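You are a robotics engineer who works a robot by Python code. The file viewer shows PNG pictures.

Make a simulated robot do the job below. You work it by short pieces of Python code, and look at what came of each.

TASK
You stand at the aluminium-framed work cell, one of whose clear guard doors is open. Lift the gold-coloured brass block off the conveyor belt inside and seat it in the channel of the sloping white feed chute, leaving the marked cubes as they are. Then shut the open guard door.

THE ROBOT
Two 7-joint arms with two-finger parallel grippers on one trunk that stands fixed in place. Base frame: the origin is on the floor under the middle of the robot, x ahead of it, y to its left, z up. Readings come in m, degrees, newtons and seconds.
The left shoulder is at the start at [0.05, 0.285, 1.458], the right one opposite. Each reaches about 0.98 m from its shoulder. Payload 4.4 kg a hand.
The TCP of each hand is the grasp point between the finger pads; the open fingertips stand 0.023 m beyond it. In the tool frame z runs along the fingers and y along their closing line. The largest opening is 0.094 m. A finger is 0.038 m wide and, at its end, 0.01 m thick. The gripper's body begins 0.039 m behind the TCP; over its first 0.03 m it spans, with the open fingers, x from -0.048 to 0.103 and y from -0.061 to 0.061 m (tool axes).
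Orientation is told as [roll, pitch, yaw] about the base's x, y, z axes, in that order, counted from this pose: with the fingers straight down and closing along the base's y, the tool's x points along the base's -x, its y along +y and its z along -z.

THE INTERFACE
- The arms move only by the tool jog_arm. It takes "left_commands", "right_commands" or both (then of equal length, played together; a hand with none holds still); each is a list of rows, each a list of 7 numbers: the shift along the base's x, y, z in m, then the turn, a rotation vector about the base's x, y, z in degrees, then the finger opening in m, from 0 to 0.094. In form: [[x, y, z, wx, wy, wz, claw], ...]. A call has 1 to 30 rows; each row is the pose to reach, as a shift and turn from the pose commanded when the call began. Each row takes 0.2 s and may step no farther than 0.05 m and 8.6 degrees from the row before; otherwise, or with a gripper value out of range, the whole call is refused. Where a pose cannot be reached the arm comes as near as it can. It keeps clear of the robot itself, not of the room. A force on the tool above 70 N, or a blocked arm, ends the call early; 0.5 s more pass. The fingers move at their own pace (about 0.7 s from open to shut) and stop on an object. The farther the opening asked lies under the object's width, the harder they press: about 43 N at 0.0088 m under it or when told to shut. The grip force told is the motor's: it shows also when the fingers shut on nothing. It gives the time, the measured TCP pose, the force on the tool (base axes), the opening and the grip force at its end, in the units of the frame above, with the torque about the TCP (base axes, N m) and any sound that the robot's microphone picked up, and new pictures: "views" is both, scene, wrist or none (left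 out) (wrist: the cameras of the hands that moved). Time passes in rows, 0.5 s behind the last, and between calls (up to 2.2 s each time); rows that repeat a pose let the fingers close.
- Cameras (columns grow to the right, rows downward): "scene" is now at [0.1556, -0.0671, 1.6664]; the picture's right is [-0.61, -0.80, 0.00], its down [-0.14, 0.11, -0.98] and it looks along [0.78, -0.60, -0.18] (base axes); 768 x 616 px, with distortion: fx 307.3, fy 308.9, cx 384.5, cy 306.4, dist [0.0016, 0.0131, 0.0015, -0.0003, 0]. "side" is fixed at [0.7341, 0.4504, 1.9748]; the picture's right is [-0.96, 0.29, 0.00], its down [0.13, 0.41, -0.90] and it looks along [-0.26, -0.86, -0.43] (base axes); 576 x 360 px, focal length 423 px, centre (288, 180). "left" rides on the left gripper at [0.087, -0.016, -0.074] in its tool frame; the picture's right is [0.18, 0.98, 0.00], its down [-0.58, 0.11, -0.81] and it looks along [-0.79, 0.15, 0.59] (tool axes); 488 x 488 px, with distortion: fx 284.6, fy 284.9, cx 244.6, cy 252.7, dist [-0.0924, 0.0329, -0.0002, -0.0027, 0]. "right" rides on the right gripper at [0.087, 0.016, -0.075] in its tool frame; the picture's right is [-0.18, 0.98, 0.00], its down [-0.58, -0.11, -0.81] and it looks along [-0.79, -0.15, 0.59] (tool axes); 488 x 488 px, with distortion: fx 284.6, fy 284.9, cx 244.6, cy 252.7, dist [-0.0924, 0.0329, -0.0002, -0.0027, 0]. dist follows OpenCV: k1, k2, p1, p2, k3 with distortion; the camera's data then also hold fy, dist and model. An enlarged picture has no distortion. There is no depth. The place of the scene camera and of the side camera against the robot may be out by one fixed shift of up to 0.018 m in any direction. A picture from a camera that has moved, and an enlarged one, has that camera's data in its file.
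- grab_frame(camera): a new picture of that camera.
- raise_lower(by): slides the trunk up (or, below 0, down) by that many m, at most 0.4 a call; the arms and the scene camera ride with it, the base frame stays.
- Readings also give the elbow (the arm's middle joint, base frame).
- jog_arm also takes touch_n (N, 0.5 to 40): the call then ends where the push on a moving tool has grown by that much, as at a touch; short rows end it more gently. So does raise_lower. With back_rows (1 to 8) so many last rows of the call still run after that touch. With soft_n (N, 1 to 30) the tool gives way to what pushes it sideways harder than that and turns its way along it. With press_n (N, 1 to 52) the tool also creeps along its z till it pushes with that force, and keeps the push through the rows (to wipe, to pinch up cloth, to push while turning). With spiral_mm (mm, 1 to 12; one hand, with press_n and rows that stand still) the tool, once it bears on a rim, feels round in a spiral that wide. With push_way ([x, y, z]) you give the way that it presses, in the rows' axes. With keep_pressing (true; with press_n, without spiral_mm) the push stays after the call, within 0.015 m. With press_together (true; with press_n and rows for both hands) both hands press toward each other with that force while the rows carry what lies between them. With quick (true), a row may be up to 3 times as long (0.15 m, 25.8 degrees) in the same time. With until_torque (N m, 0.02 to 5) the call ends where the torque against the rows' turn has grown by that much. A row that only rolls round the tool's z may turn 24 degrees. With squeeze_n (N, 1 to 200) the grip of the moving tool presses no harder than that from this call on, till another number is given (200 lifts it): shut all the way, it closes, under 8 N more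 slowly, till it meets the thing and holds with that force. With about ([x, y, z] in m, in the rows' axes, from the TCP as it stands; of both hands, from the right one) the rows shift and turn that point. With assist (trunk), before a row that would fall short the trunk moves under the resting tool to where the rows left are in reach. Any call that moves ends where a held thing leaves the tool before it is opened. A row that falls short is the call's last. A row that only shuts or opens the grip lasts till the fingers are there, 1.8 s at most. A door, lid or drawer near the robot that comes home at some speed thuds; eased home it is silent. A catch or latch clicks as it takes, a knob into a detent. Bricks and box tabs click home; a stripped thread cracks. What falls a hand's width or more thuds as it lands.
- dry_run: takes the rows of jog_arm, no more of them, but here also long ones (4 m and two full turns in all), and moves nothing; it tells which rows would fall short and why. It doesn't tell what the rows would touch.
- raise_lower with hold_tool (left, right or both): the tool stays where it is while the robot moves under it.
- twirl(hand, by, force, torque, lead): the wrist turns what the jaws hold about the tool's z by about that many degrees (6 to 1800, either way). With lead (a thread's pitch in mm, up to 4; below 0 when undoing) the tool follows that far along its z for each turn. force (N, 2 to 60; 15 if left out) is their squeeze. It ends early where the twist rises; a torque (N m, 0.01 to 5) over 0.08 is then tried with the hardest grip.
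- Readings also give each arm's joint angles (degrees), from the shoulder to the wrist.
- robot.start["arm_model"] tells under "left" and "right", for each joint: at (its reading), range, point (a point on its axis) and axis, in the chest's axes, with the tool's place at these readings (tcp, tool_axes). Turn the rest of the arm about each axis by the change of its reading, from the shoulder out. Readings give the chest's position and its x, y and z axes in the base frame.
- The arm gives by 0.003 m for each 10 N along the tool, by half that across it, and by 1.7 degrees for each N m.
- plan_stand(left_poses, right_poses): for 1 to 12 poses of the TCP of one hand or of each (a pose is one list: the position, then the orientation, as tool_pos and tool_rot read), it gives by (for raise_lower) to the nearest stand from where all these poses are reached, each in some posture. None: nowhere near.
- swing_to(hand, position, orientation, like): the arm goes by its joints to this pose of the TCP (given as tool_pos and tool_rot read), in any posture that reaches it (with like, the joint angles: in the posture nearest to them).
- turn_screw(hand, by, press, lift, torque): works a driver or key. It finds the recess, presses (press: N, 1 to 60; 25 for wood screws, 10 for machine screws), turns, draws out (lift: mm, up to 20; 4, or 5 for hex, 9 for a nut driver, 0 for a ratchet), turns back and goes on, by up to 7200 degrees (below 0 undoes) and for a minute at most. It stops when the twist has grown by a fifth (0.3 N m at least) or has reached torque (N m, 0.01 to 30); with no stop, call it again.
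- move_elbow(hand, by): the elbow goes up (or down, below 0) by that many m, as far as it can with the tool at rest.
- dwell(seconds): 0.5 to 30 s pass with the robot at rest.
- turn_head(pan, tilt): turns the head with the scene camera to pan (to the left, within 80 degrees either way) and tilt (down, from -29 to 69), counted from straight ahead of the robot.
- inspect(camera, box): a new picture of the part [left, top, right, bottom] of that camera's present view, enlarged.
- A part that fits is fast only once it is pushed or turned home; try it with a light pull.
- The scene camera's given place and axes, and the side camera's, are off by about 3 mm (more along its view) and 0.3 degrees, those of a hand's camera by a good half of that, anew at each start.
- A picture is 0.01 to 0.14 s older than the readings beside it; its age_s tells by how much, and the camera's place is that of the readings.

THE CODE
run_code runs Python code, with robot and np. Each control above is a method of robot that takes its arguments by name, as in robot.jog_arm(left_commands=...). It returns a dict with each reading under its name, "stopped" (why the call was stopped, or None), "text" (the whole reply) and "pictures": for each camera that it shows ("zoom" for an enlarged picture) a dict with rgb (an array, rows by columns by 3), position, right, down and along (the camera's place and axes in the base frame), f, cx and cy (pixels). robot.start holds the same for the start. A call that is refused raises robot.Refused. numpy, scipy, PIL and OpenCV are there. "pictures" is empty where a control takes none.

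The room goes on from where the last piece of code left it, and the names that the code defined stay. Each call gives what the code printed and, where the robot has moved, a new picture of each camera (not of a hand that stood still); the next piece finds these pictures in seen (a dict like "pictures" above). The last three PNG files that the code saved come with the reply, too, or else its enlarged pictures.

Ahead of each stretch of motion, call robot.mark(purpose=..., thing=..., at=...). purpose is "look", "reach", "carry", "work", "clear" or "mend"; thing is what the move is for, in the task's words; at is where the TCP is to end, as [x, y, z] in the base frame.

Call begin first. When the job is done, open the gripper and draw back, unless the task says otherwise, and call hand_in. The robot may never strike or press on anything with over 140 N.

Request:
begin()

```text
The code runs in /workdir/runs/start0.
clock: 0.0
left_tool_pos: [0.4288, -0.0602, 1.6967]
left_tool_rot: [-0.2, 0.0, 0.1]
left_contact_force: [0.1, -0.6, 0.4]
left_wrist_torque: [-0.03, -0.03, -0.01]
left_finger_gap: 0.094
left_grasp_force: 0.0
left_joint angles: [120.7, 4.4, -68.6, 81.0, -60.3, 115.2, -90.6]
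left_elbow: [0.4079, 0.2987, 1.6803]
right_tool_pos: [0.4301, -0.5616, 1.8842]
right_tool_rot: [-0.1, -0.1, 0.0]
right_contact_force: [-0.3, -1.0, 0.0]
right_wrist_torque: [0.01, 0.01, 0.03]
right_finger_gap: 0.0939
right_grasp_force: 0.1
right_joint angles: [164.8, 2.6, 130.9, 52.3, 10.8, 115.2, 136.2]
right_elbow: [0.1741, -0.3199, 1.8589]
trunk travel left (down, up): [-0.538, 0.026]
chest position: [0.0, 0.0006, 1.4582]
chest axes: [[1.0, 0.0, 0.0], [0.0, 1.0, 0.0], [0.0, 0.0, 1.0]]
head pan, tilt: [-37.2, 10.3]
at 0 s; pictures: scene, right, left, side
```

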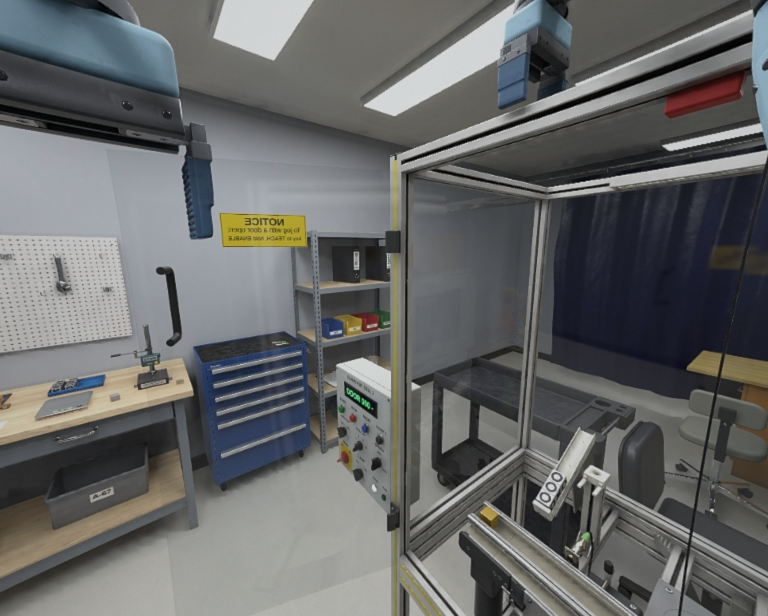

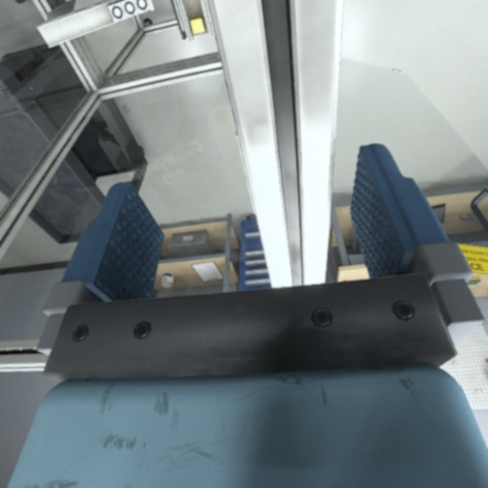

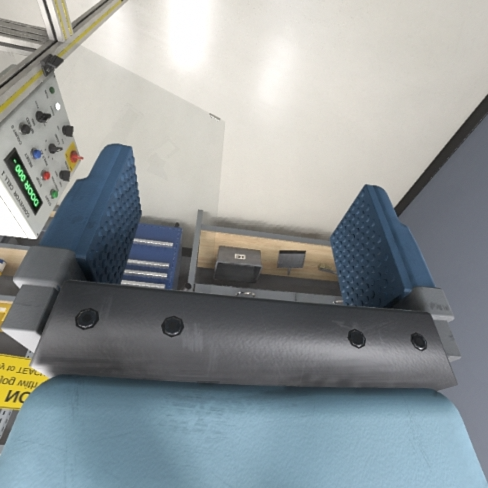

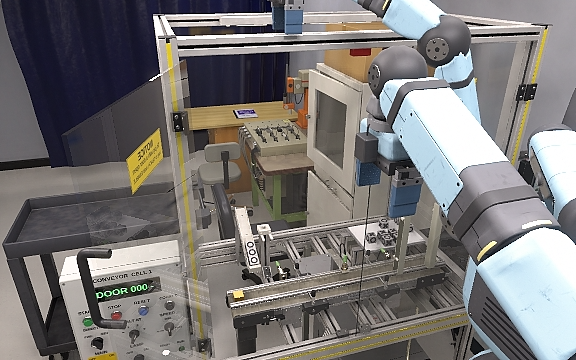

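```python
import json
print(robot.start.keys())
for k,v in robot.start['pictures'].items():
    print(k,{a:(b if a!='rgb' else b.shape) for a,b in v.items()})
print(robot.start['arm_model'])
print([m for m in dir(robot) if not m.startswith('_')])
r=robot.inspect(camera='scene',box=[440,400,680,616])
Z1=r['pictures']['zoom']; print({a:(b if a!='rgb' else b.shape) for a,b in Z1.items()})
r=robot.inspect(camera='side',box=[200,190,360,330])
Z2=r['pictures']['zoom']; print({a:(b if a!='rgb' else b.shape) for a,b in Z2.items()})
```

```text
dict_keys(['stopped', 'text', 'clock', 'left_tool_pos', 'left_tool_rot', 'left_contact_force', 'left_wrist_torque', 'left_finger_gap', 'left_grasp_force', 'left_joint angles', 'left_elbow', 'right_tool_pos', 'right_tool_rot', 'right_contact_force', 'right_wrist_torque', 'right_finger_gap', 'right_grasp_force', 'right_joint angles', 'right_elbow', 'trunk travel left (down, up)', 'chest position', 'chest axes', 'head pan, tilt', 'pictures', 'arm_model'])
scene {'position': array([ 0.1556, -0.0671,  1.6664]), 'right': array([-0.6053, -0.796 ,  0.    ]), 'down': array([-0.1424,  0.1083, -0.9839]), 'along': array([ 0.7832, -0.5955, -0.1789]), 'f': 307.3, 'cx': 384.5, 'cy': 306.4, 'fy': 308.9, 'dist': array([ 0.0016,  0.0131,  0.0015, -0.0003,  0.    ]), 'model': 'radial', 'age_s': 0.03, 'rgb': (616, 768, 3)}
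right {'position': array([ 0.3442, -0.5455,  1.9595]), 'right': array([ 0.182 ,  0.9833, -0.0029]), 'down': array([ 0.5816, -0.1053,  0.8066]), 'along': array([ 0.7928, -0.1485, -0.591 ]), 'f': 284.6, 'cx': 244.6, 'cy': 252.7, 'fy': 284.9, 'dist': array([-0.0924,  0.0329, -0.0002, -0.0027,  0.    ]), 'model': 'radial', 'age_s': 0.02, 'rgb': (488, 488, 3)}
left {'position': array([ 0.3419, -0.0756,  1.7714]), 'right': array([-1.866e-01,  9.824e-01, -3.000e-04]), 'down': array([0.5806, 0.1105, 0.8067]), 'along': array([ 0.7925,  0.1503, -0.591 ]), 'f': 284.6, 'cx': 244.6, 'cy': 252.7, 'fy': 284.9, 'dist': array([-0.0924,  0.0329, -0.0002, -0.0027,  0.    ]), 'model': 'radial', 'age_s': 0.025, 'rgb': (488, 488, 3)}
side {'position': array([0.7341, 0.4504, 1.9748]), 'right': array([-0.9561,  0.293 ,  0.    ]), 'down': array([ 0.1265,  0.4128, -0.902 ]), 'along': array([-0.2642, -0.8624, -0.4318]), 'f': 423.3, 'cx': 288.0, 'cy': 180.0, 'age_s': 0.072, 'rgb': (360, 576, 3)}
{'left': {'at': [120.74, 4.4, -68.55, 81.01, -60.26, 115.16, -90.56], 'range': [[-66.0, 170.0], [-23.0, 147.0], [-147.0, 147.0], [2.0, 144.0], [-164.0, 164.0], [-115.0, 115.0], [-172.0, 172.0]], 'point': [[0.05, 0.2094, 0.0], [0.05, 0.285, 0.0], [0.158, 0.2947, 0.0642], [0.4074, 0.2986, 0.2211], [0.426, 0.1873, 0.2846], [0.4287, -0.0588, 0.4005], [0.4287, -0.0589, 0.3455]], 'axis': [[0.0, -1.0, 0.0], [-0.5111, 0.0, 0.8595], [-0.857, -0.0766, -0.5096], [0.4998, -0.3646, -0.7857], [-0.0099, 0.9046, -0.4261], [0.9999, 0.0108, -0.0002], [0.0002, 0.001, 1.0]], 'slides': [False, False, False, False, False, False, False], 'tcp': [0.4287, -0.059, 0.2385], 'tool_axes': [[-1.0, -0.001, 0.0002], [-0.001, 1.0, -0.001], [-0.0002, -0.001, -1.0]]}, 'right': {'at': [164.75, 2.63, 130.88, 52.34, 10.79, 115.16, 136.16], 'range':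 [[-66.0, 170.0], [-23.0, 147.0], [-147.0, 147.0], [2.0, 144.0], [-164.0, 164.0], [-115.0, 115.0], [-172.0, 172.0]], 'point': [[0.05, -0.2094, 0.0], [0.05, -0.285, 0.0], [0.0831, -0.2908, 0.1214], [0.1728, -0.3193, 0.4007], [0.253, -0.391, 0.473], [0.4306, -0.5612, 0.5889], [0.4306, -0.5613, 0.5339]], 'axis': [[0.0, -1.0, 0.0], [0.9648, 0.0, -0.263], [0.2627, -0.0458, 0.9638], [0.7374, 0.6537, -0.17], [0.6531, -0.6259, 0.4262], [0.6921, 0.7218, -0.0007], [0.0004, -0.0013, -1.0]], 'slides': [False, False, False, False, False, False, False], 'tcp': [0.4307, -0.5614, 0.4269], 'tool_axes': [[-1.0, -0.0007, -0.0004], [-0.0007, 1.0, -0.0013], [0.0004, -0.0013, -1.0]]}}
['Refused', 'start']
{'position': array([ 0.1556, -0.0671,  1.6664]), 'right': array([-0.6053, -0.796 ,  0.    ]), 'down': array([-0.1424,  0.1083, -0.9839]), 'along': array([ 0.7832, -0.5955, -0.1789]), 'f': 895.1, 'cx': -120.0, 'cy': -266.0, 'age_s': 0.03, 'rgb': (614, 768, 3)}
{'position': array([0.7341, 0.4504, 1.9748]), 'right': array([-0.9561,  0.293 ,  0.    ]), 'down': array([ 0.1265,  0.4128, -0.902 ]), 'along': array([-0.2642, -0.8624, -0.4318]), 'f': 1088.5, 'cx': 308.6, 'cy': -25.7, 'age_s': 0.072, 'rgb': (360, 576, 3)}
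at 0 s; pictures: 002_zoom.png, 003_zoom.png
```

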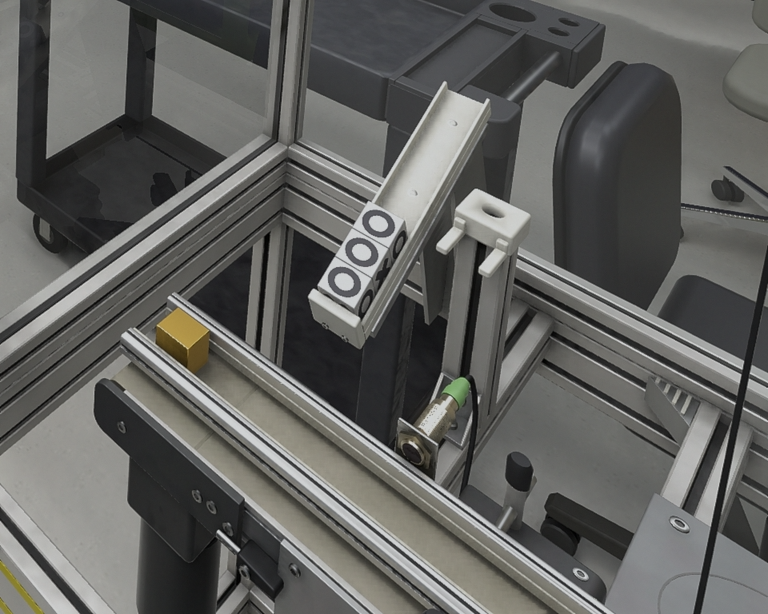

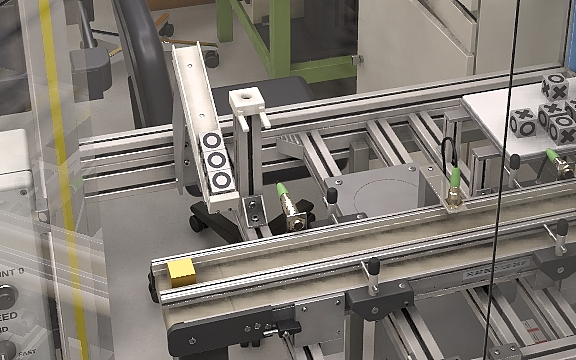

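```python
import cv2
from PIL import Image
from scipy.spatial.transform import Rotation as Rot
np.set_printoptions(precision=4,suppress=True)
def ray(P,u,v):
    f=P['f'];fy=P.get('fy',f)
    if 'dist' in P and P['dist'] is not None:
        K=np.array([[f,0,P['cx']],[0,fy,P['cy']],[0,0,1]],float)
        x,y=cv2.undistortPoints(np.array([[[u,v]]],float),K,np.array(P['dist'],float))[0,0]
    else:
        x=(u-P['cx'])/f;y=(v-P['cy'])/fy
    d=np.array(P['along'])+x*np.array(P['right'])+y*np.array(P['down'])
    return np.array(P['position'],float),d/np.linalg.norm(d)
def proj(P,X):
    X=np.array(X,float)-np.array(P['position'])
    z=X@P['along'];x=X@P['right']/z;y=X@P['down']/z
    f=P['f'];fy=P.get('fy',f)
    if 'dist' in P and P['dist'] is not None:
        k1,k2,p1,p2,k3=P['dist'];r2=x*x+y*y
        s=1+k1*r2+k2*r2*r2+k3*r2**3
        x,y=x*s+2*p1*x*y+p2*(r2+2*x*x),y*s+p1*(r2+2*y*y)+2*p2*x*y
    return np.array([f*x+P['cx'],fy*y+P['cy']]).T
def tri(*obs):
    A=np.zeros((3,3));b=np.zeros(3);rs=[]
    for P,u,v in obs:
        o,d=ray(P,u,v);M=np.eye(3)-np.outer(d,d);A+=M;b+=M@o;rs.append((o,d))
    X=np.linalg.solve(A,b)
    return X,[round(float(np.linalg.norm(np.cross(X-o,d))),4) for o,d in rs]
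def onz(P,u,v,z):
    o,d=ray(P,u,v);return o+d*(z-o[2])/d[2]
def onplane(P,u,v,p0,n):
    o,d=ray(P,u,v);return o+d*((np.array(p0)-o)@n)/(d@n)
def zoom(cam,box):
    return robot.inspect(camera=cam,box=box)['pictures']['zoom']
def save(P,name,scale=1):
    im=Image.fromarray(P['rgb'].astype('uint8'))
    if scale!=1: im=im.resize((int(im.width*scale),int(im.height*scale)),Image.LANCZOS)
    im.save(name)
Sb=zoom('scene',[460,480,560,560])
Db=zoom('side',[215,275,275,315])
```

```text
at 0 s; pictures: 004_zoom.png, 005_zoom.png
```

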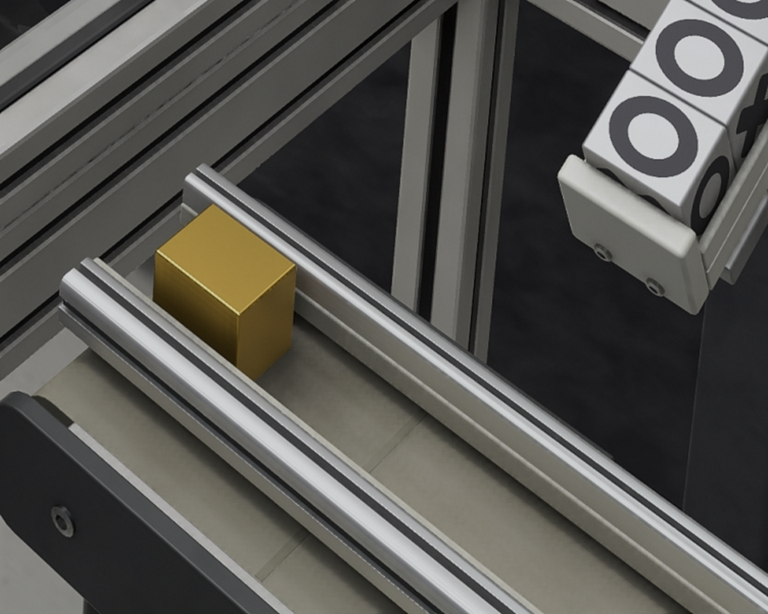

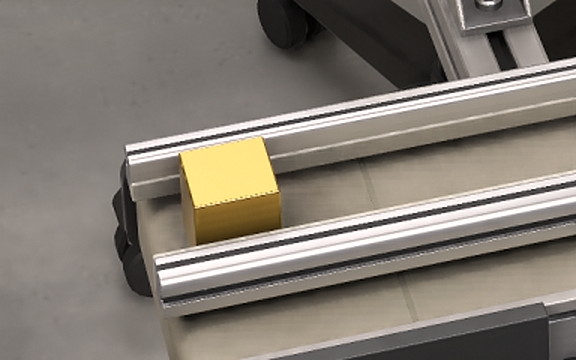

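```python
Sc=zoom('scene',[510,420,630,525])
Dc=zoom('side',[210,200,300,280])
save(Sc,'a.png');save(Dc,'b.png',2)
```

```text
at 0 s; pictures: a.png, b.png
```

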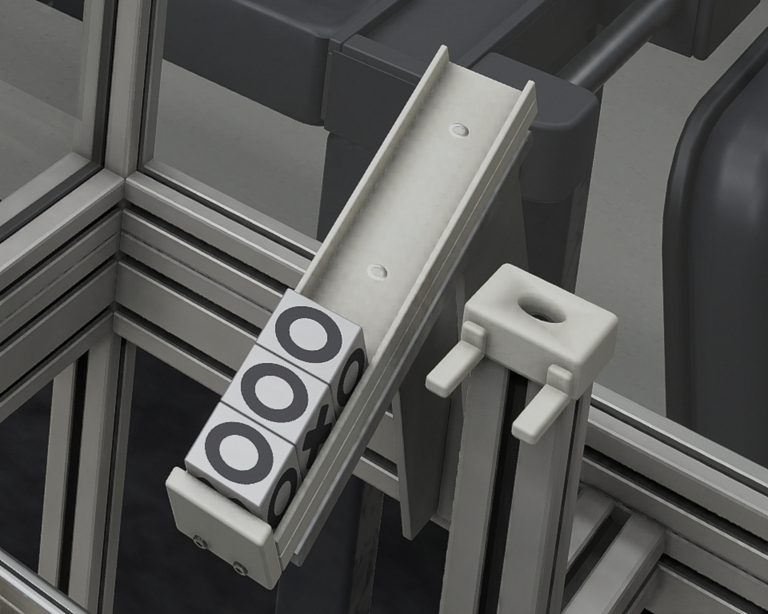

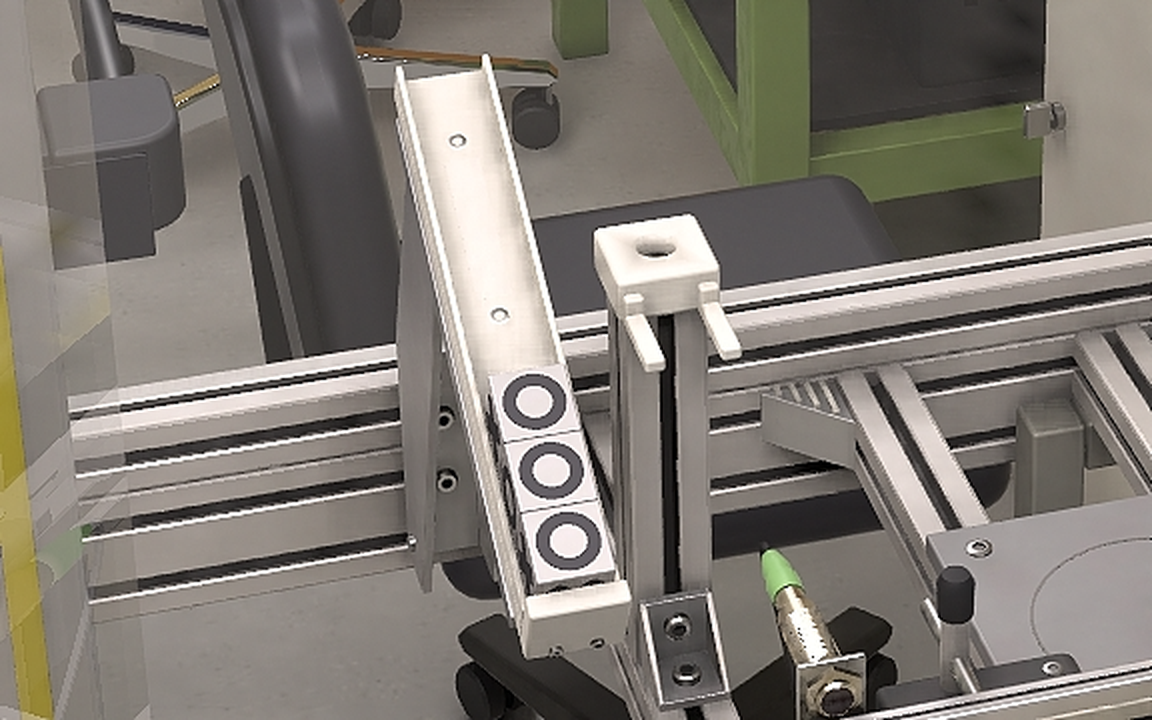

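```python
for a,b in [((213,207),(180,153)),((156,252),(193,207)),((238,313),(278,192)),((296,266),(262,137))]:
    print('block',tri((Sb,*a),(Db,*b)))
for n,a,b in [('tipL',(443,47),(399,68)),('tipR',(531,83),(485,56)),('s1',(458,130),(458,140)),('s2',(377,271),(500,314)),('O3',(308,333),(534,401)),('O2',(273,392),(551,469)),('O1',(238,451),(568,542)),('post',(541,309),(655,248))]:
    print(n,tri((Sc,*a),(Dc,b[0]/2,b[1]/2)))
Rc=zoom('right',[30,0,230,110])
save(Rc,'a.png',2)
Sa=zoom('scene',[100,130,460,420]);save(Sa,'b.png')
Da=zoom('side',[40,0,340,200]);save(Da,'c.png',2)
```

```text
block (array([ 0.5746, -0.7421,  0.9693]), [0.0039, 0.0039])
block (array([ 0.5754, -0.7099,  0.969 ]), [0.0037, 0.0037])
block (array([ 0.5423, -0.7095,  0.9693]), [0.0045, 0.0045])
block (array([ 0.5417, -0.743 ,  0.969 ]), [0.0043, 0.0043])
tipL (array([ 0.4922, -1.0901,  1.1151]), [0.006, 0.006])
tipR (array([ 0.4514, -1.0919,  1.114 ]), [0.0061, 0.0061])
s1 (array([ 0.4715, -1.0622,  1.0886]), [0.0059, 0.0059])
s2 (array([ 0.4717, -0.9788,  1.0452]), [0.0057, 0.0057])
O3 (array([ 0.4723, -0.9067,  1.0455]), [0.0055, 0.0055])
O2 (array([ 0.4724, -0.8756,  1.0304]), [0.0049, 0.0049])
O1 (array([ 0.4727, -0.8458,  1.0142]), [0.0055, 0.0055])
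post (array([ 0.4013, -0.9726,  1.071 ]), [0.006, 0.006])
at 0 s; pictures: a.png, b.png, c.png
```

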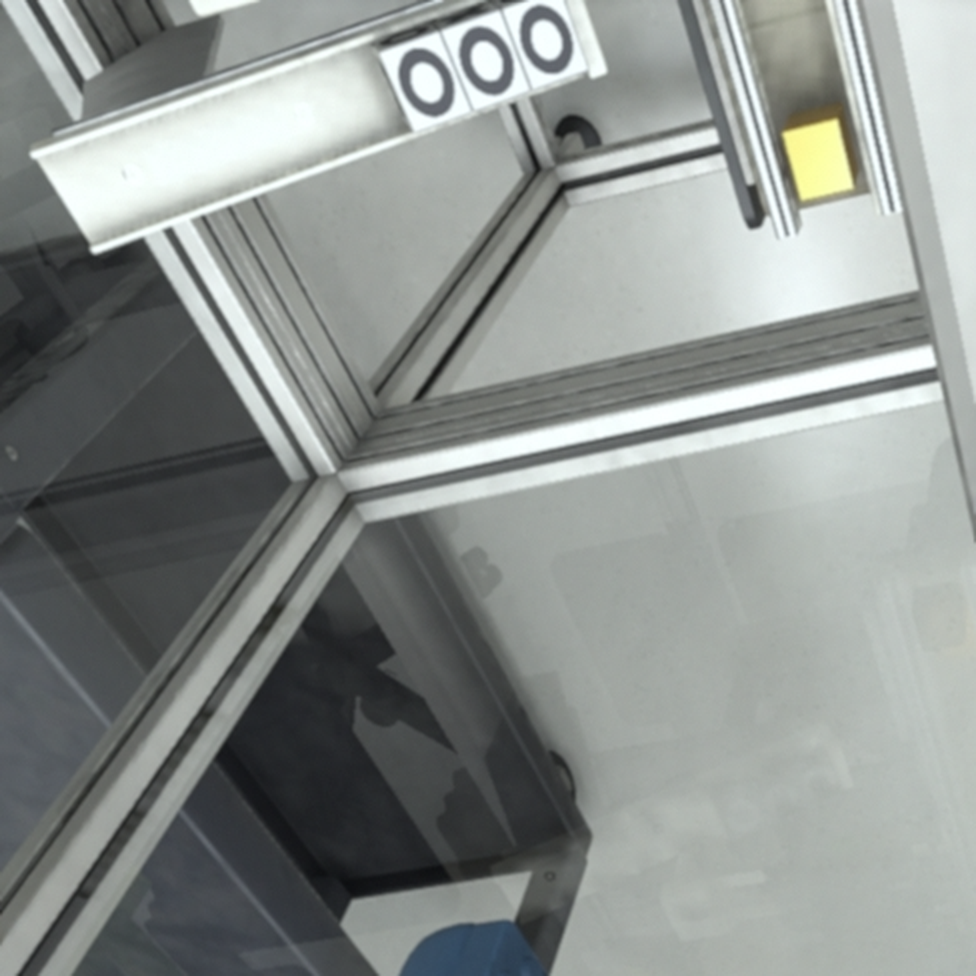

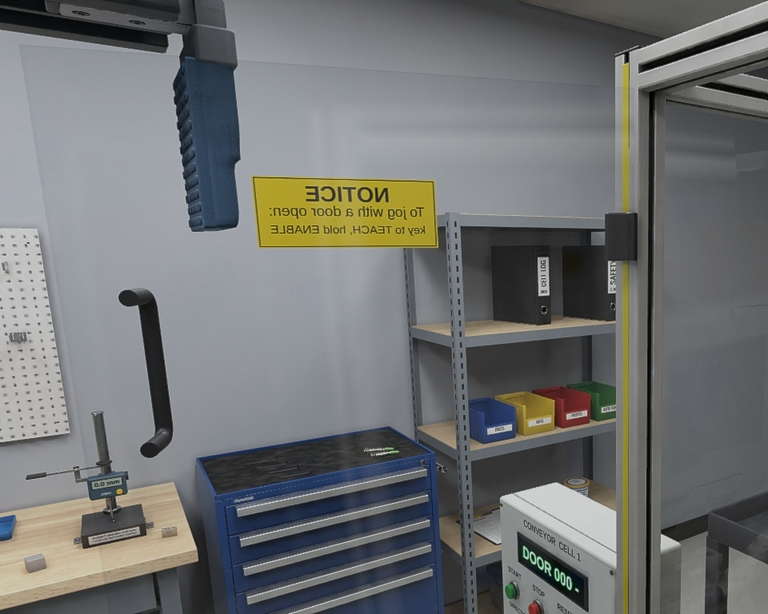

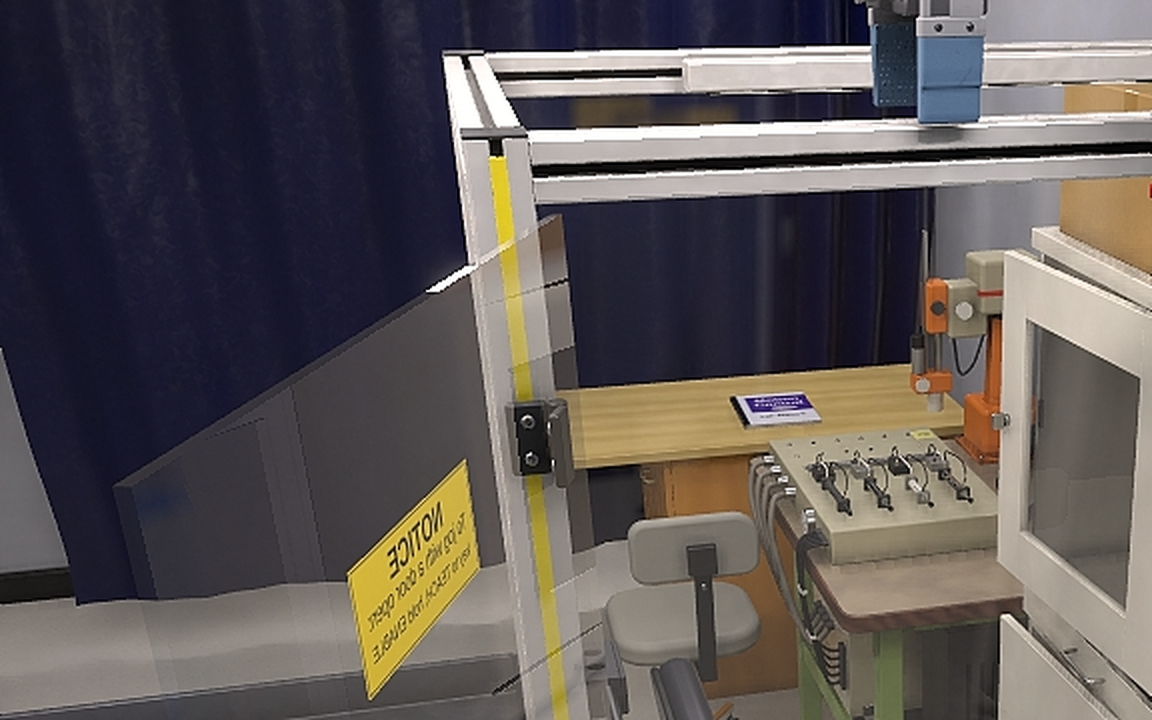

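```python
S0=robot.start['pictures']['scene'];D0=robot.start['pictures']['side'];R0=robot.start['pictures']['right'];L0=robot.start['pictures']['left']
for n,a,b in [('doorTop',(20,45),(115,485)),('n1',(252,176),(346,575)),('n2',(435,180),(467,458)),('n3',(438,248),(482,567)),('n4',(259,247),(369,700)),('post+x',(616,55),(463,137)),('post-x',(638,47),(528,134))]:
    print(n,tri((Sa,*a),(Da,b[0]/2,b[1]/2)))
Dh=zoom('side',[60,225,276,360]);save(Dh,'a.png',2)
Sh=zoom('scene',[330,440,530,616]);save(Sh,'b.png')
Lh=zoom('left',[0,0,240,240]);save(Lh,'c.png',2)
```

```text
doorTop (array([ 0.841 , -0.038 ,  1.8211]), [0.0004, 0.0004])
n1 (array([ 0.7941, -0.1782,  1.7308]), [0.0016, 0.0016])
n2 (array([ 0.7411, -0.3189,  1.7318]), [0.002, 0.002])
n3 (array([ 0.7414, -0.3193,  1.6716]), [0.0013, 0.0013])
n4 (array([ 0.794 , -0.1786,  1.672 ]), [0.0014, 0.0014])
post+x (array([ 0.7199, -0.5111,  1.8642]), [0.0037, 0.0037])
post-x (array([ 0.6836, -0.5101,  1.8639]), [0.0029, 0.0029])
at 0 s; pictures: a.png, b.png, c.png
```

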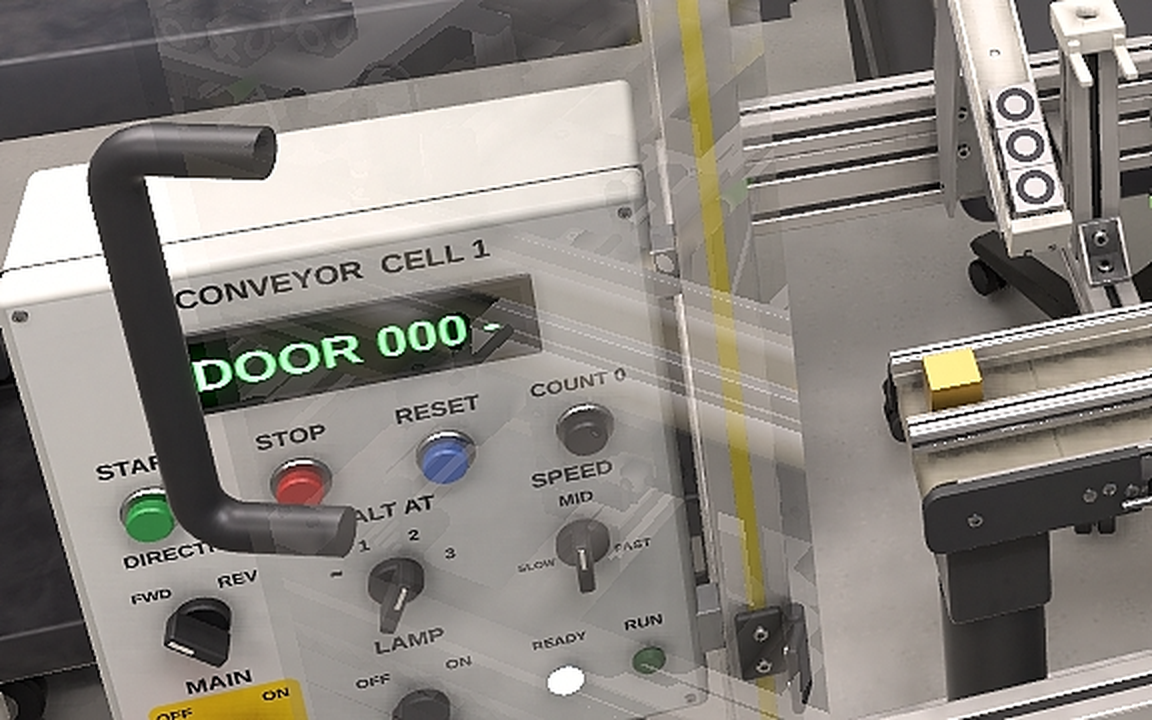

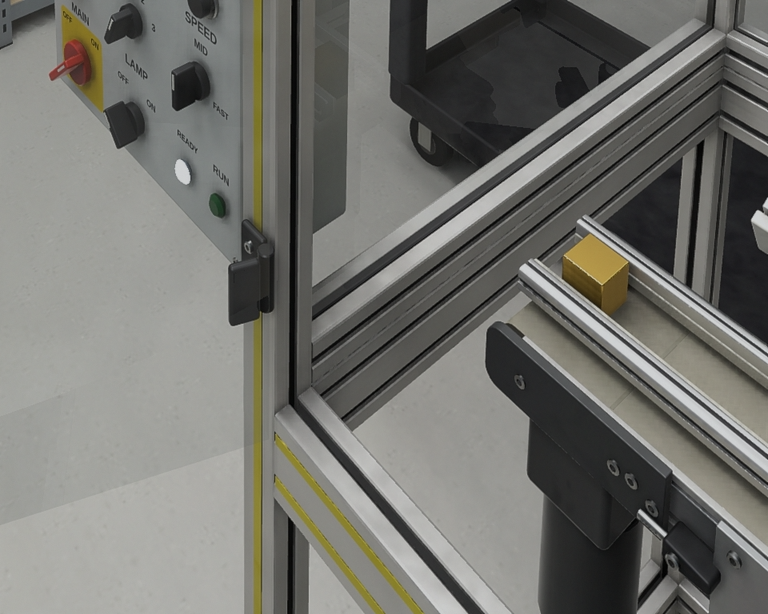

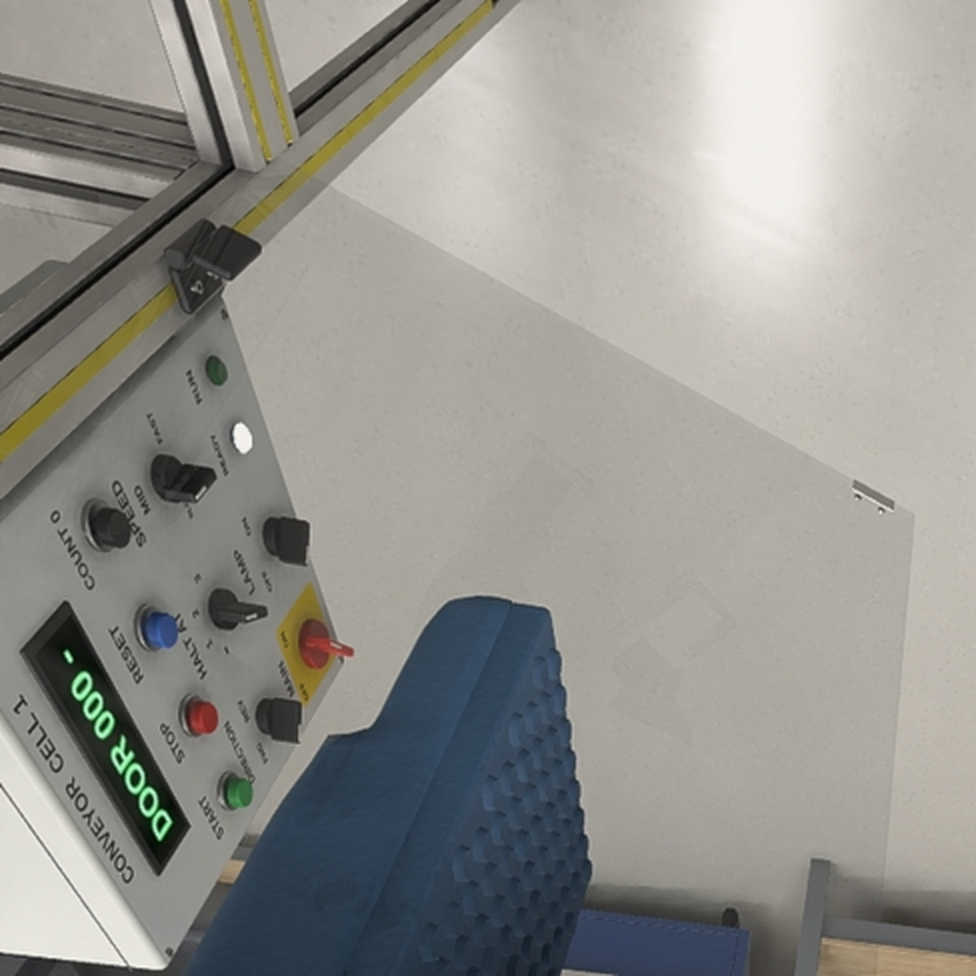

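```python
St=zoom('scene',[480,0,768,230]);save(St,'a.png')
Dt=zoom('side',[250,0,442,120]);save(Dt,'b.png',2)
De=zoom('side',[270,190,500,360]);save(De,'c.png',2)
```

```text
at 0 s; pictures: a.png, b.png, c.png
```

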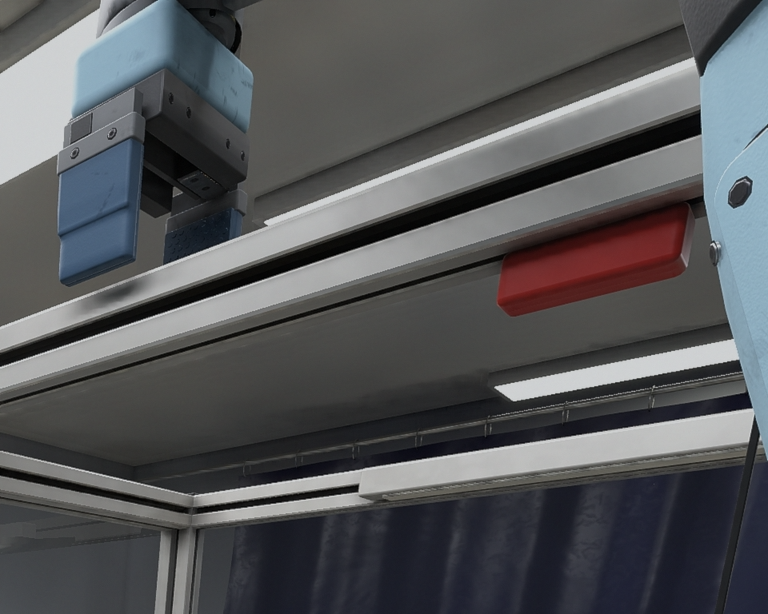

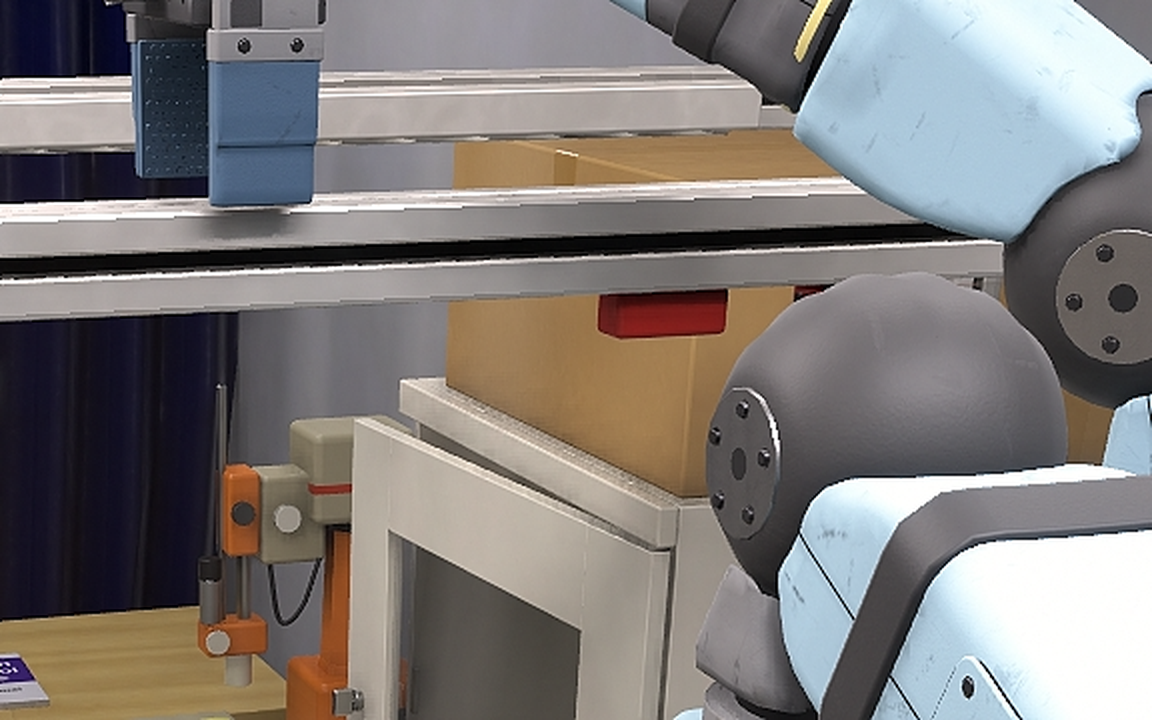

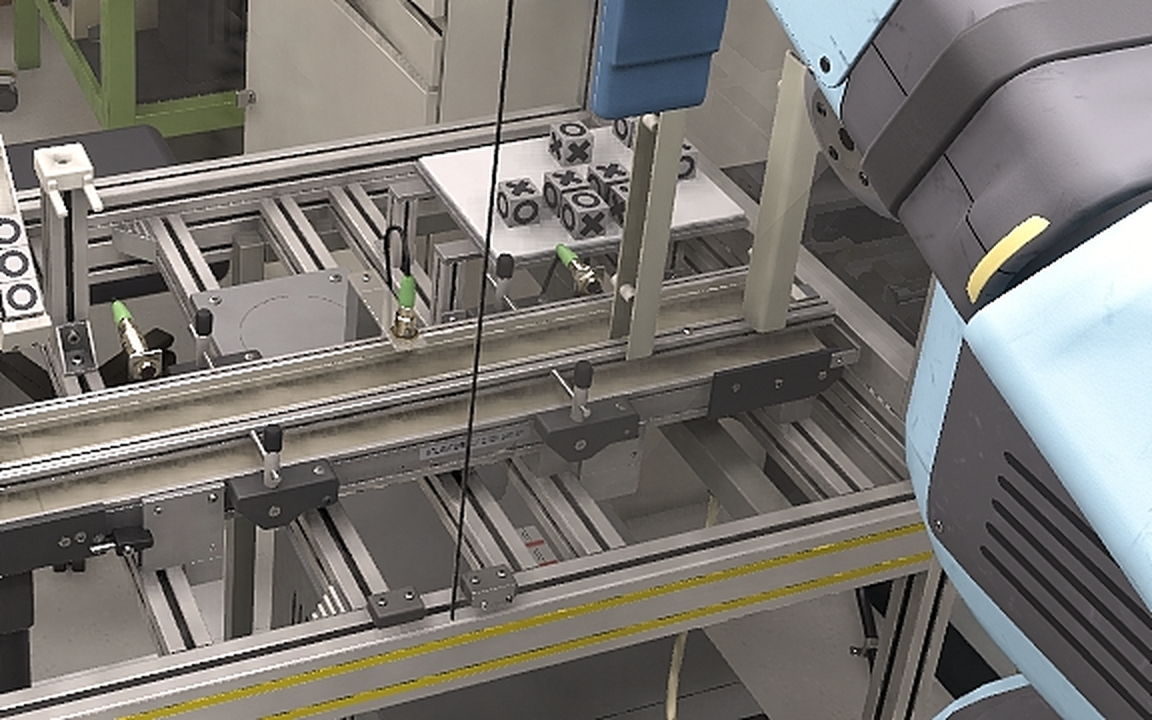

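```python
Sp=zoom('scene',[325,360,425,440]);save(Sp,'a.png')
Sg=zoom('scene',[365,490,425,538]);save(Sg,'b.png')
Lg=zoom('left',[15,25,95,105]);save(Lg,'c.png',2)
```

```text
at 0 s; pictures: a.png, b.png, c.png
```

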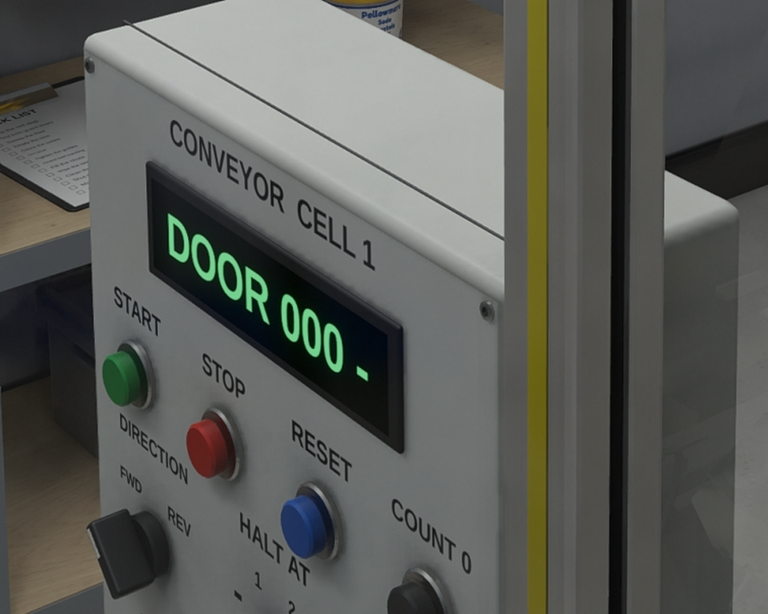

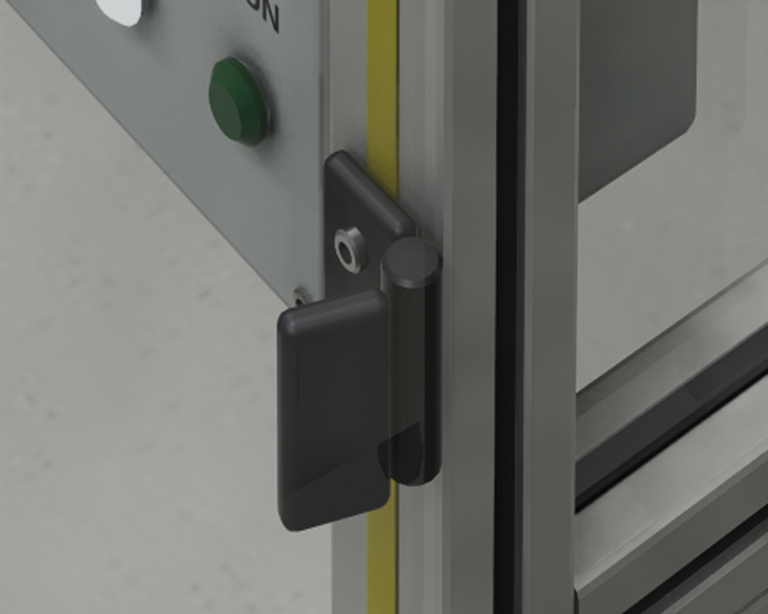

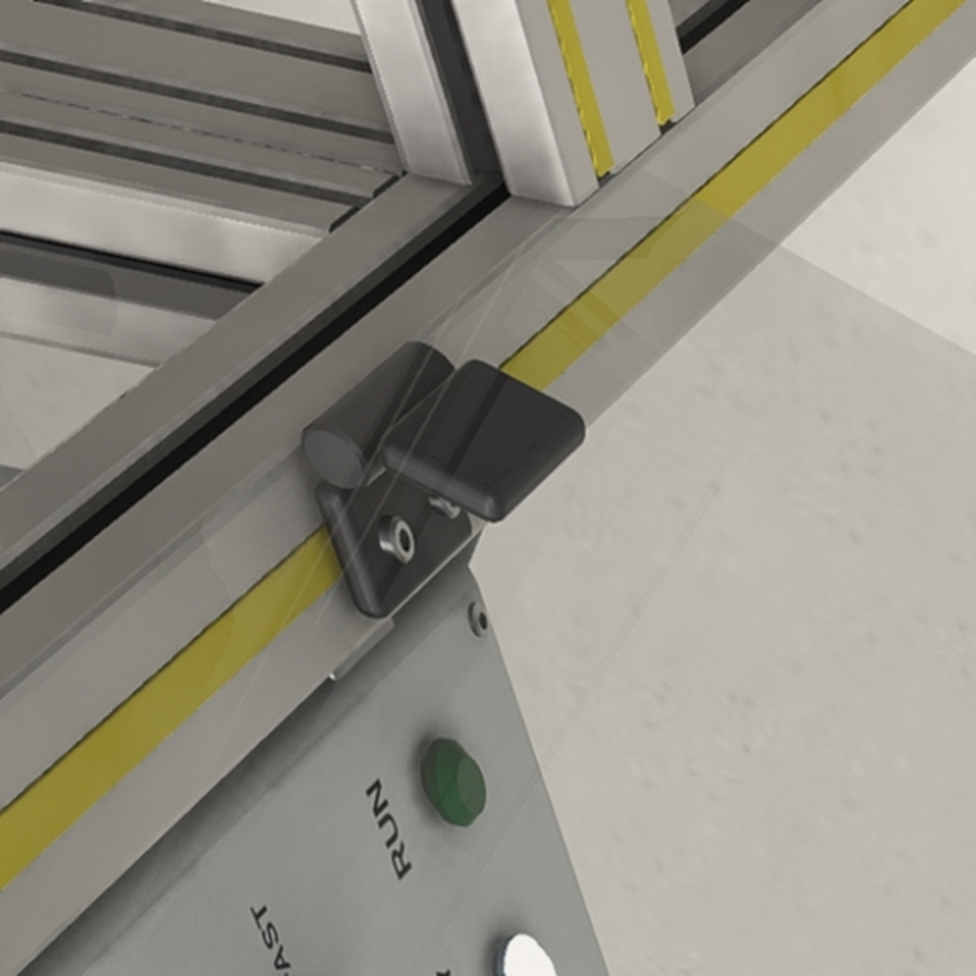

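```python
Dg=zoom('side',[160,310,240,360]);save(Dg,'a.png',2)
Dg2=zoom('side',[140,95,220,145]);save(Dg2,'b.png',2)
Shd=zoom('scene',[110,255,235,355]);save(Shd,'c.png')
r=robot.dry_run(right_commands=[[0,0,0.03,0,0,0,0.094],[0,0.2,0.03,0,0,0,0.094],[0.1,0.2,-0.5,0,0,-90,0.094],[0.128,-0.165,-0.85,0,0,-90,0.094]])
print(r)
```

```text
{'stopped': None, 'text': 'right hand would fall short: row 1, 2, 3, 4 (row 1: joint 1, 3, 6 at its end (1 is at the shoulder); short by 0.025 m and 0.0 degrees; another posture of the arm reaches the last pose; with assist the robot looks for a place from which the rows are in reach)', 'right hand would fall short': 'row 1, 2, 3, 4 (row 1: joint 1, 3, 6 at its end (1 is at the shoulder); short by 0.025 m and 0.0 degrees; another posture of the arm reaches the last pose; with assist the robot looks for a place from which the rows are in reach)', 'pictures': {}}
at 0 s; pictures: scene, side, a.png, b.png, c.png
```

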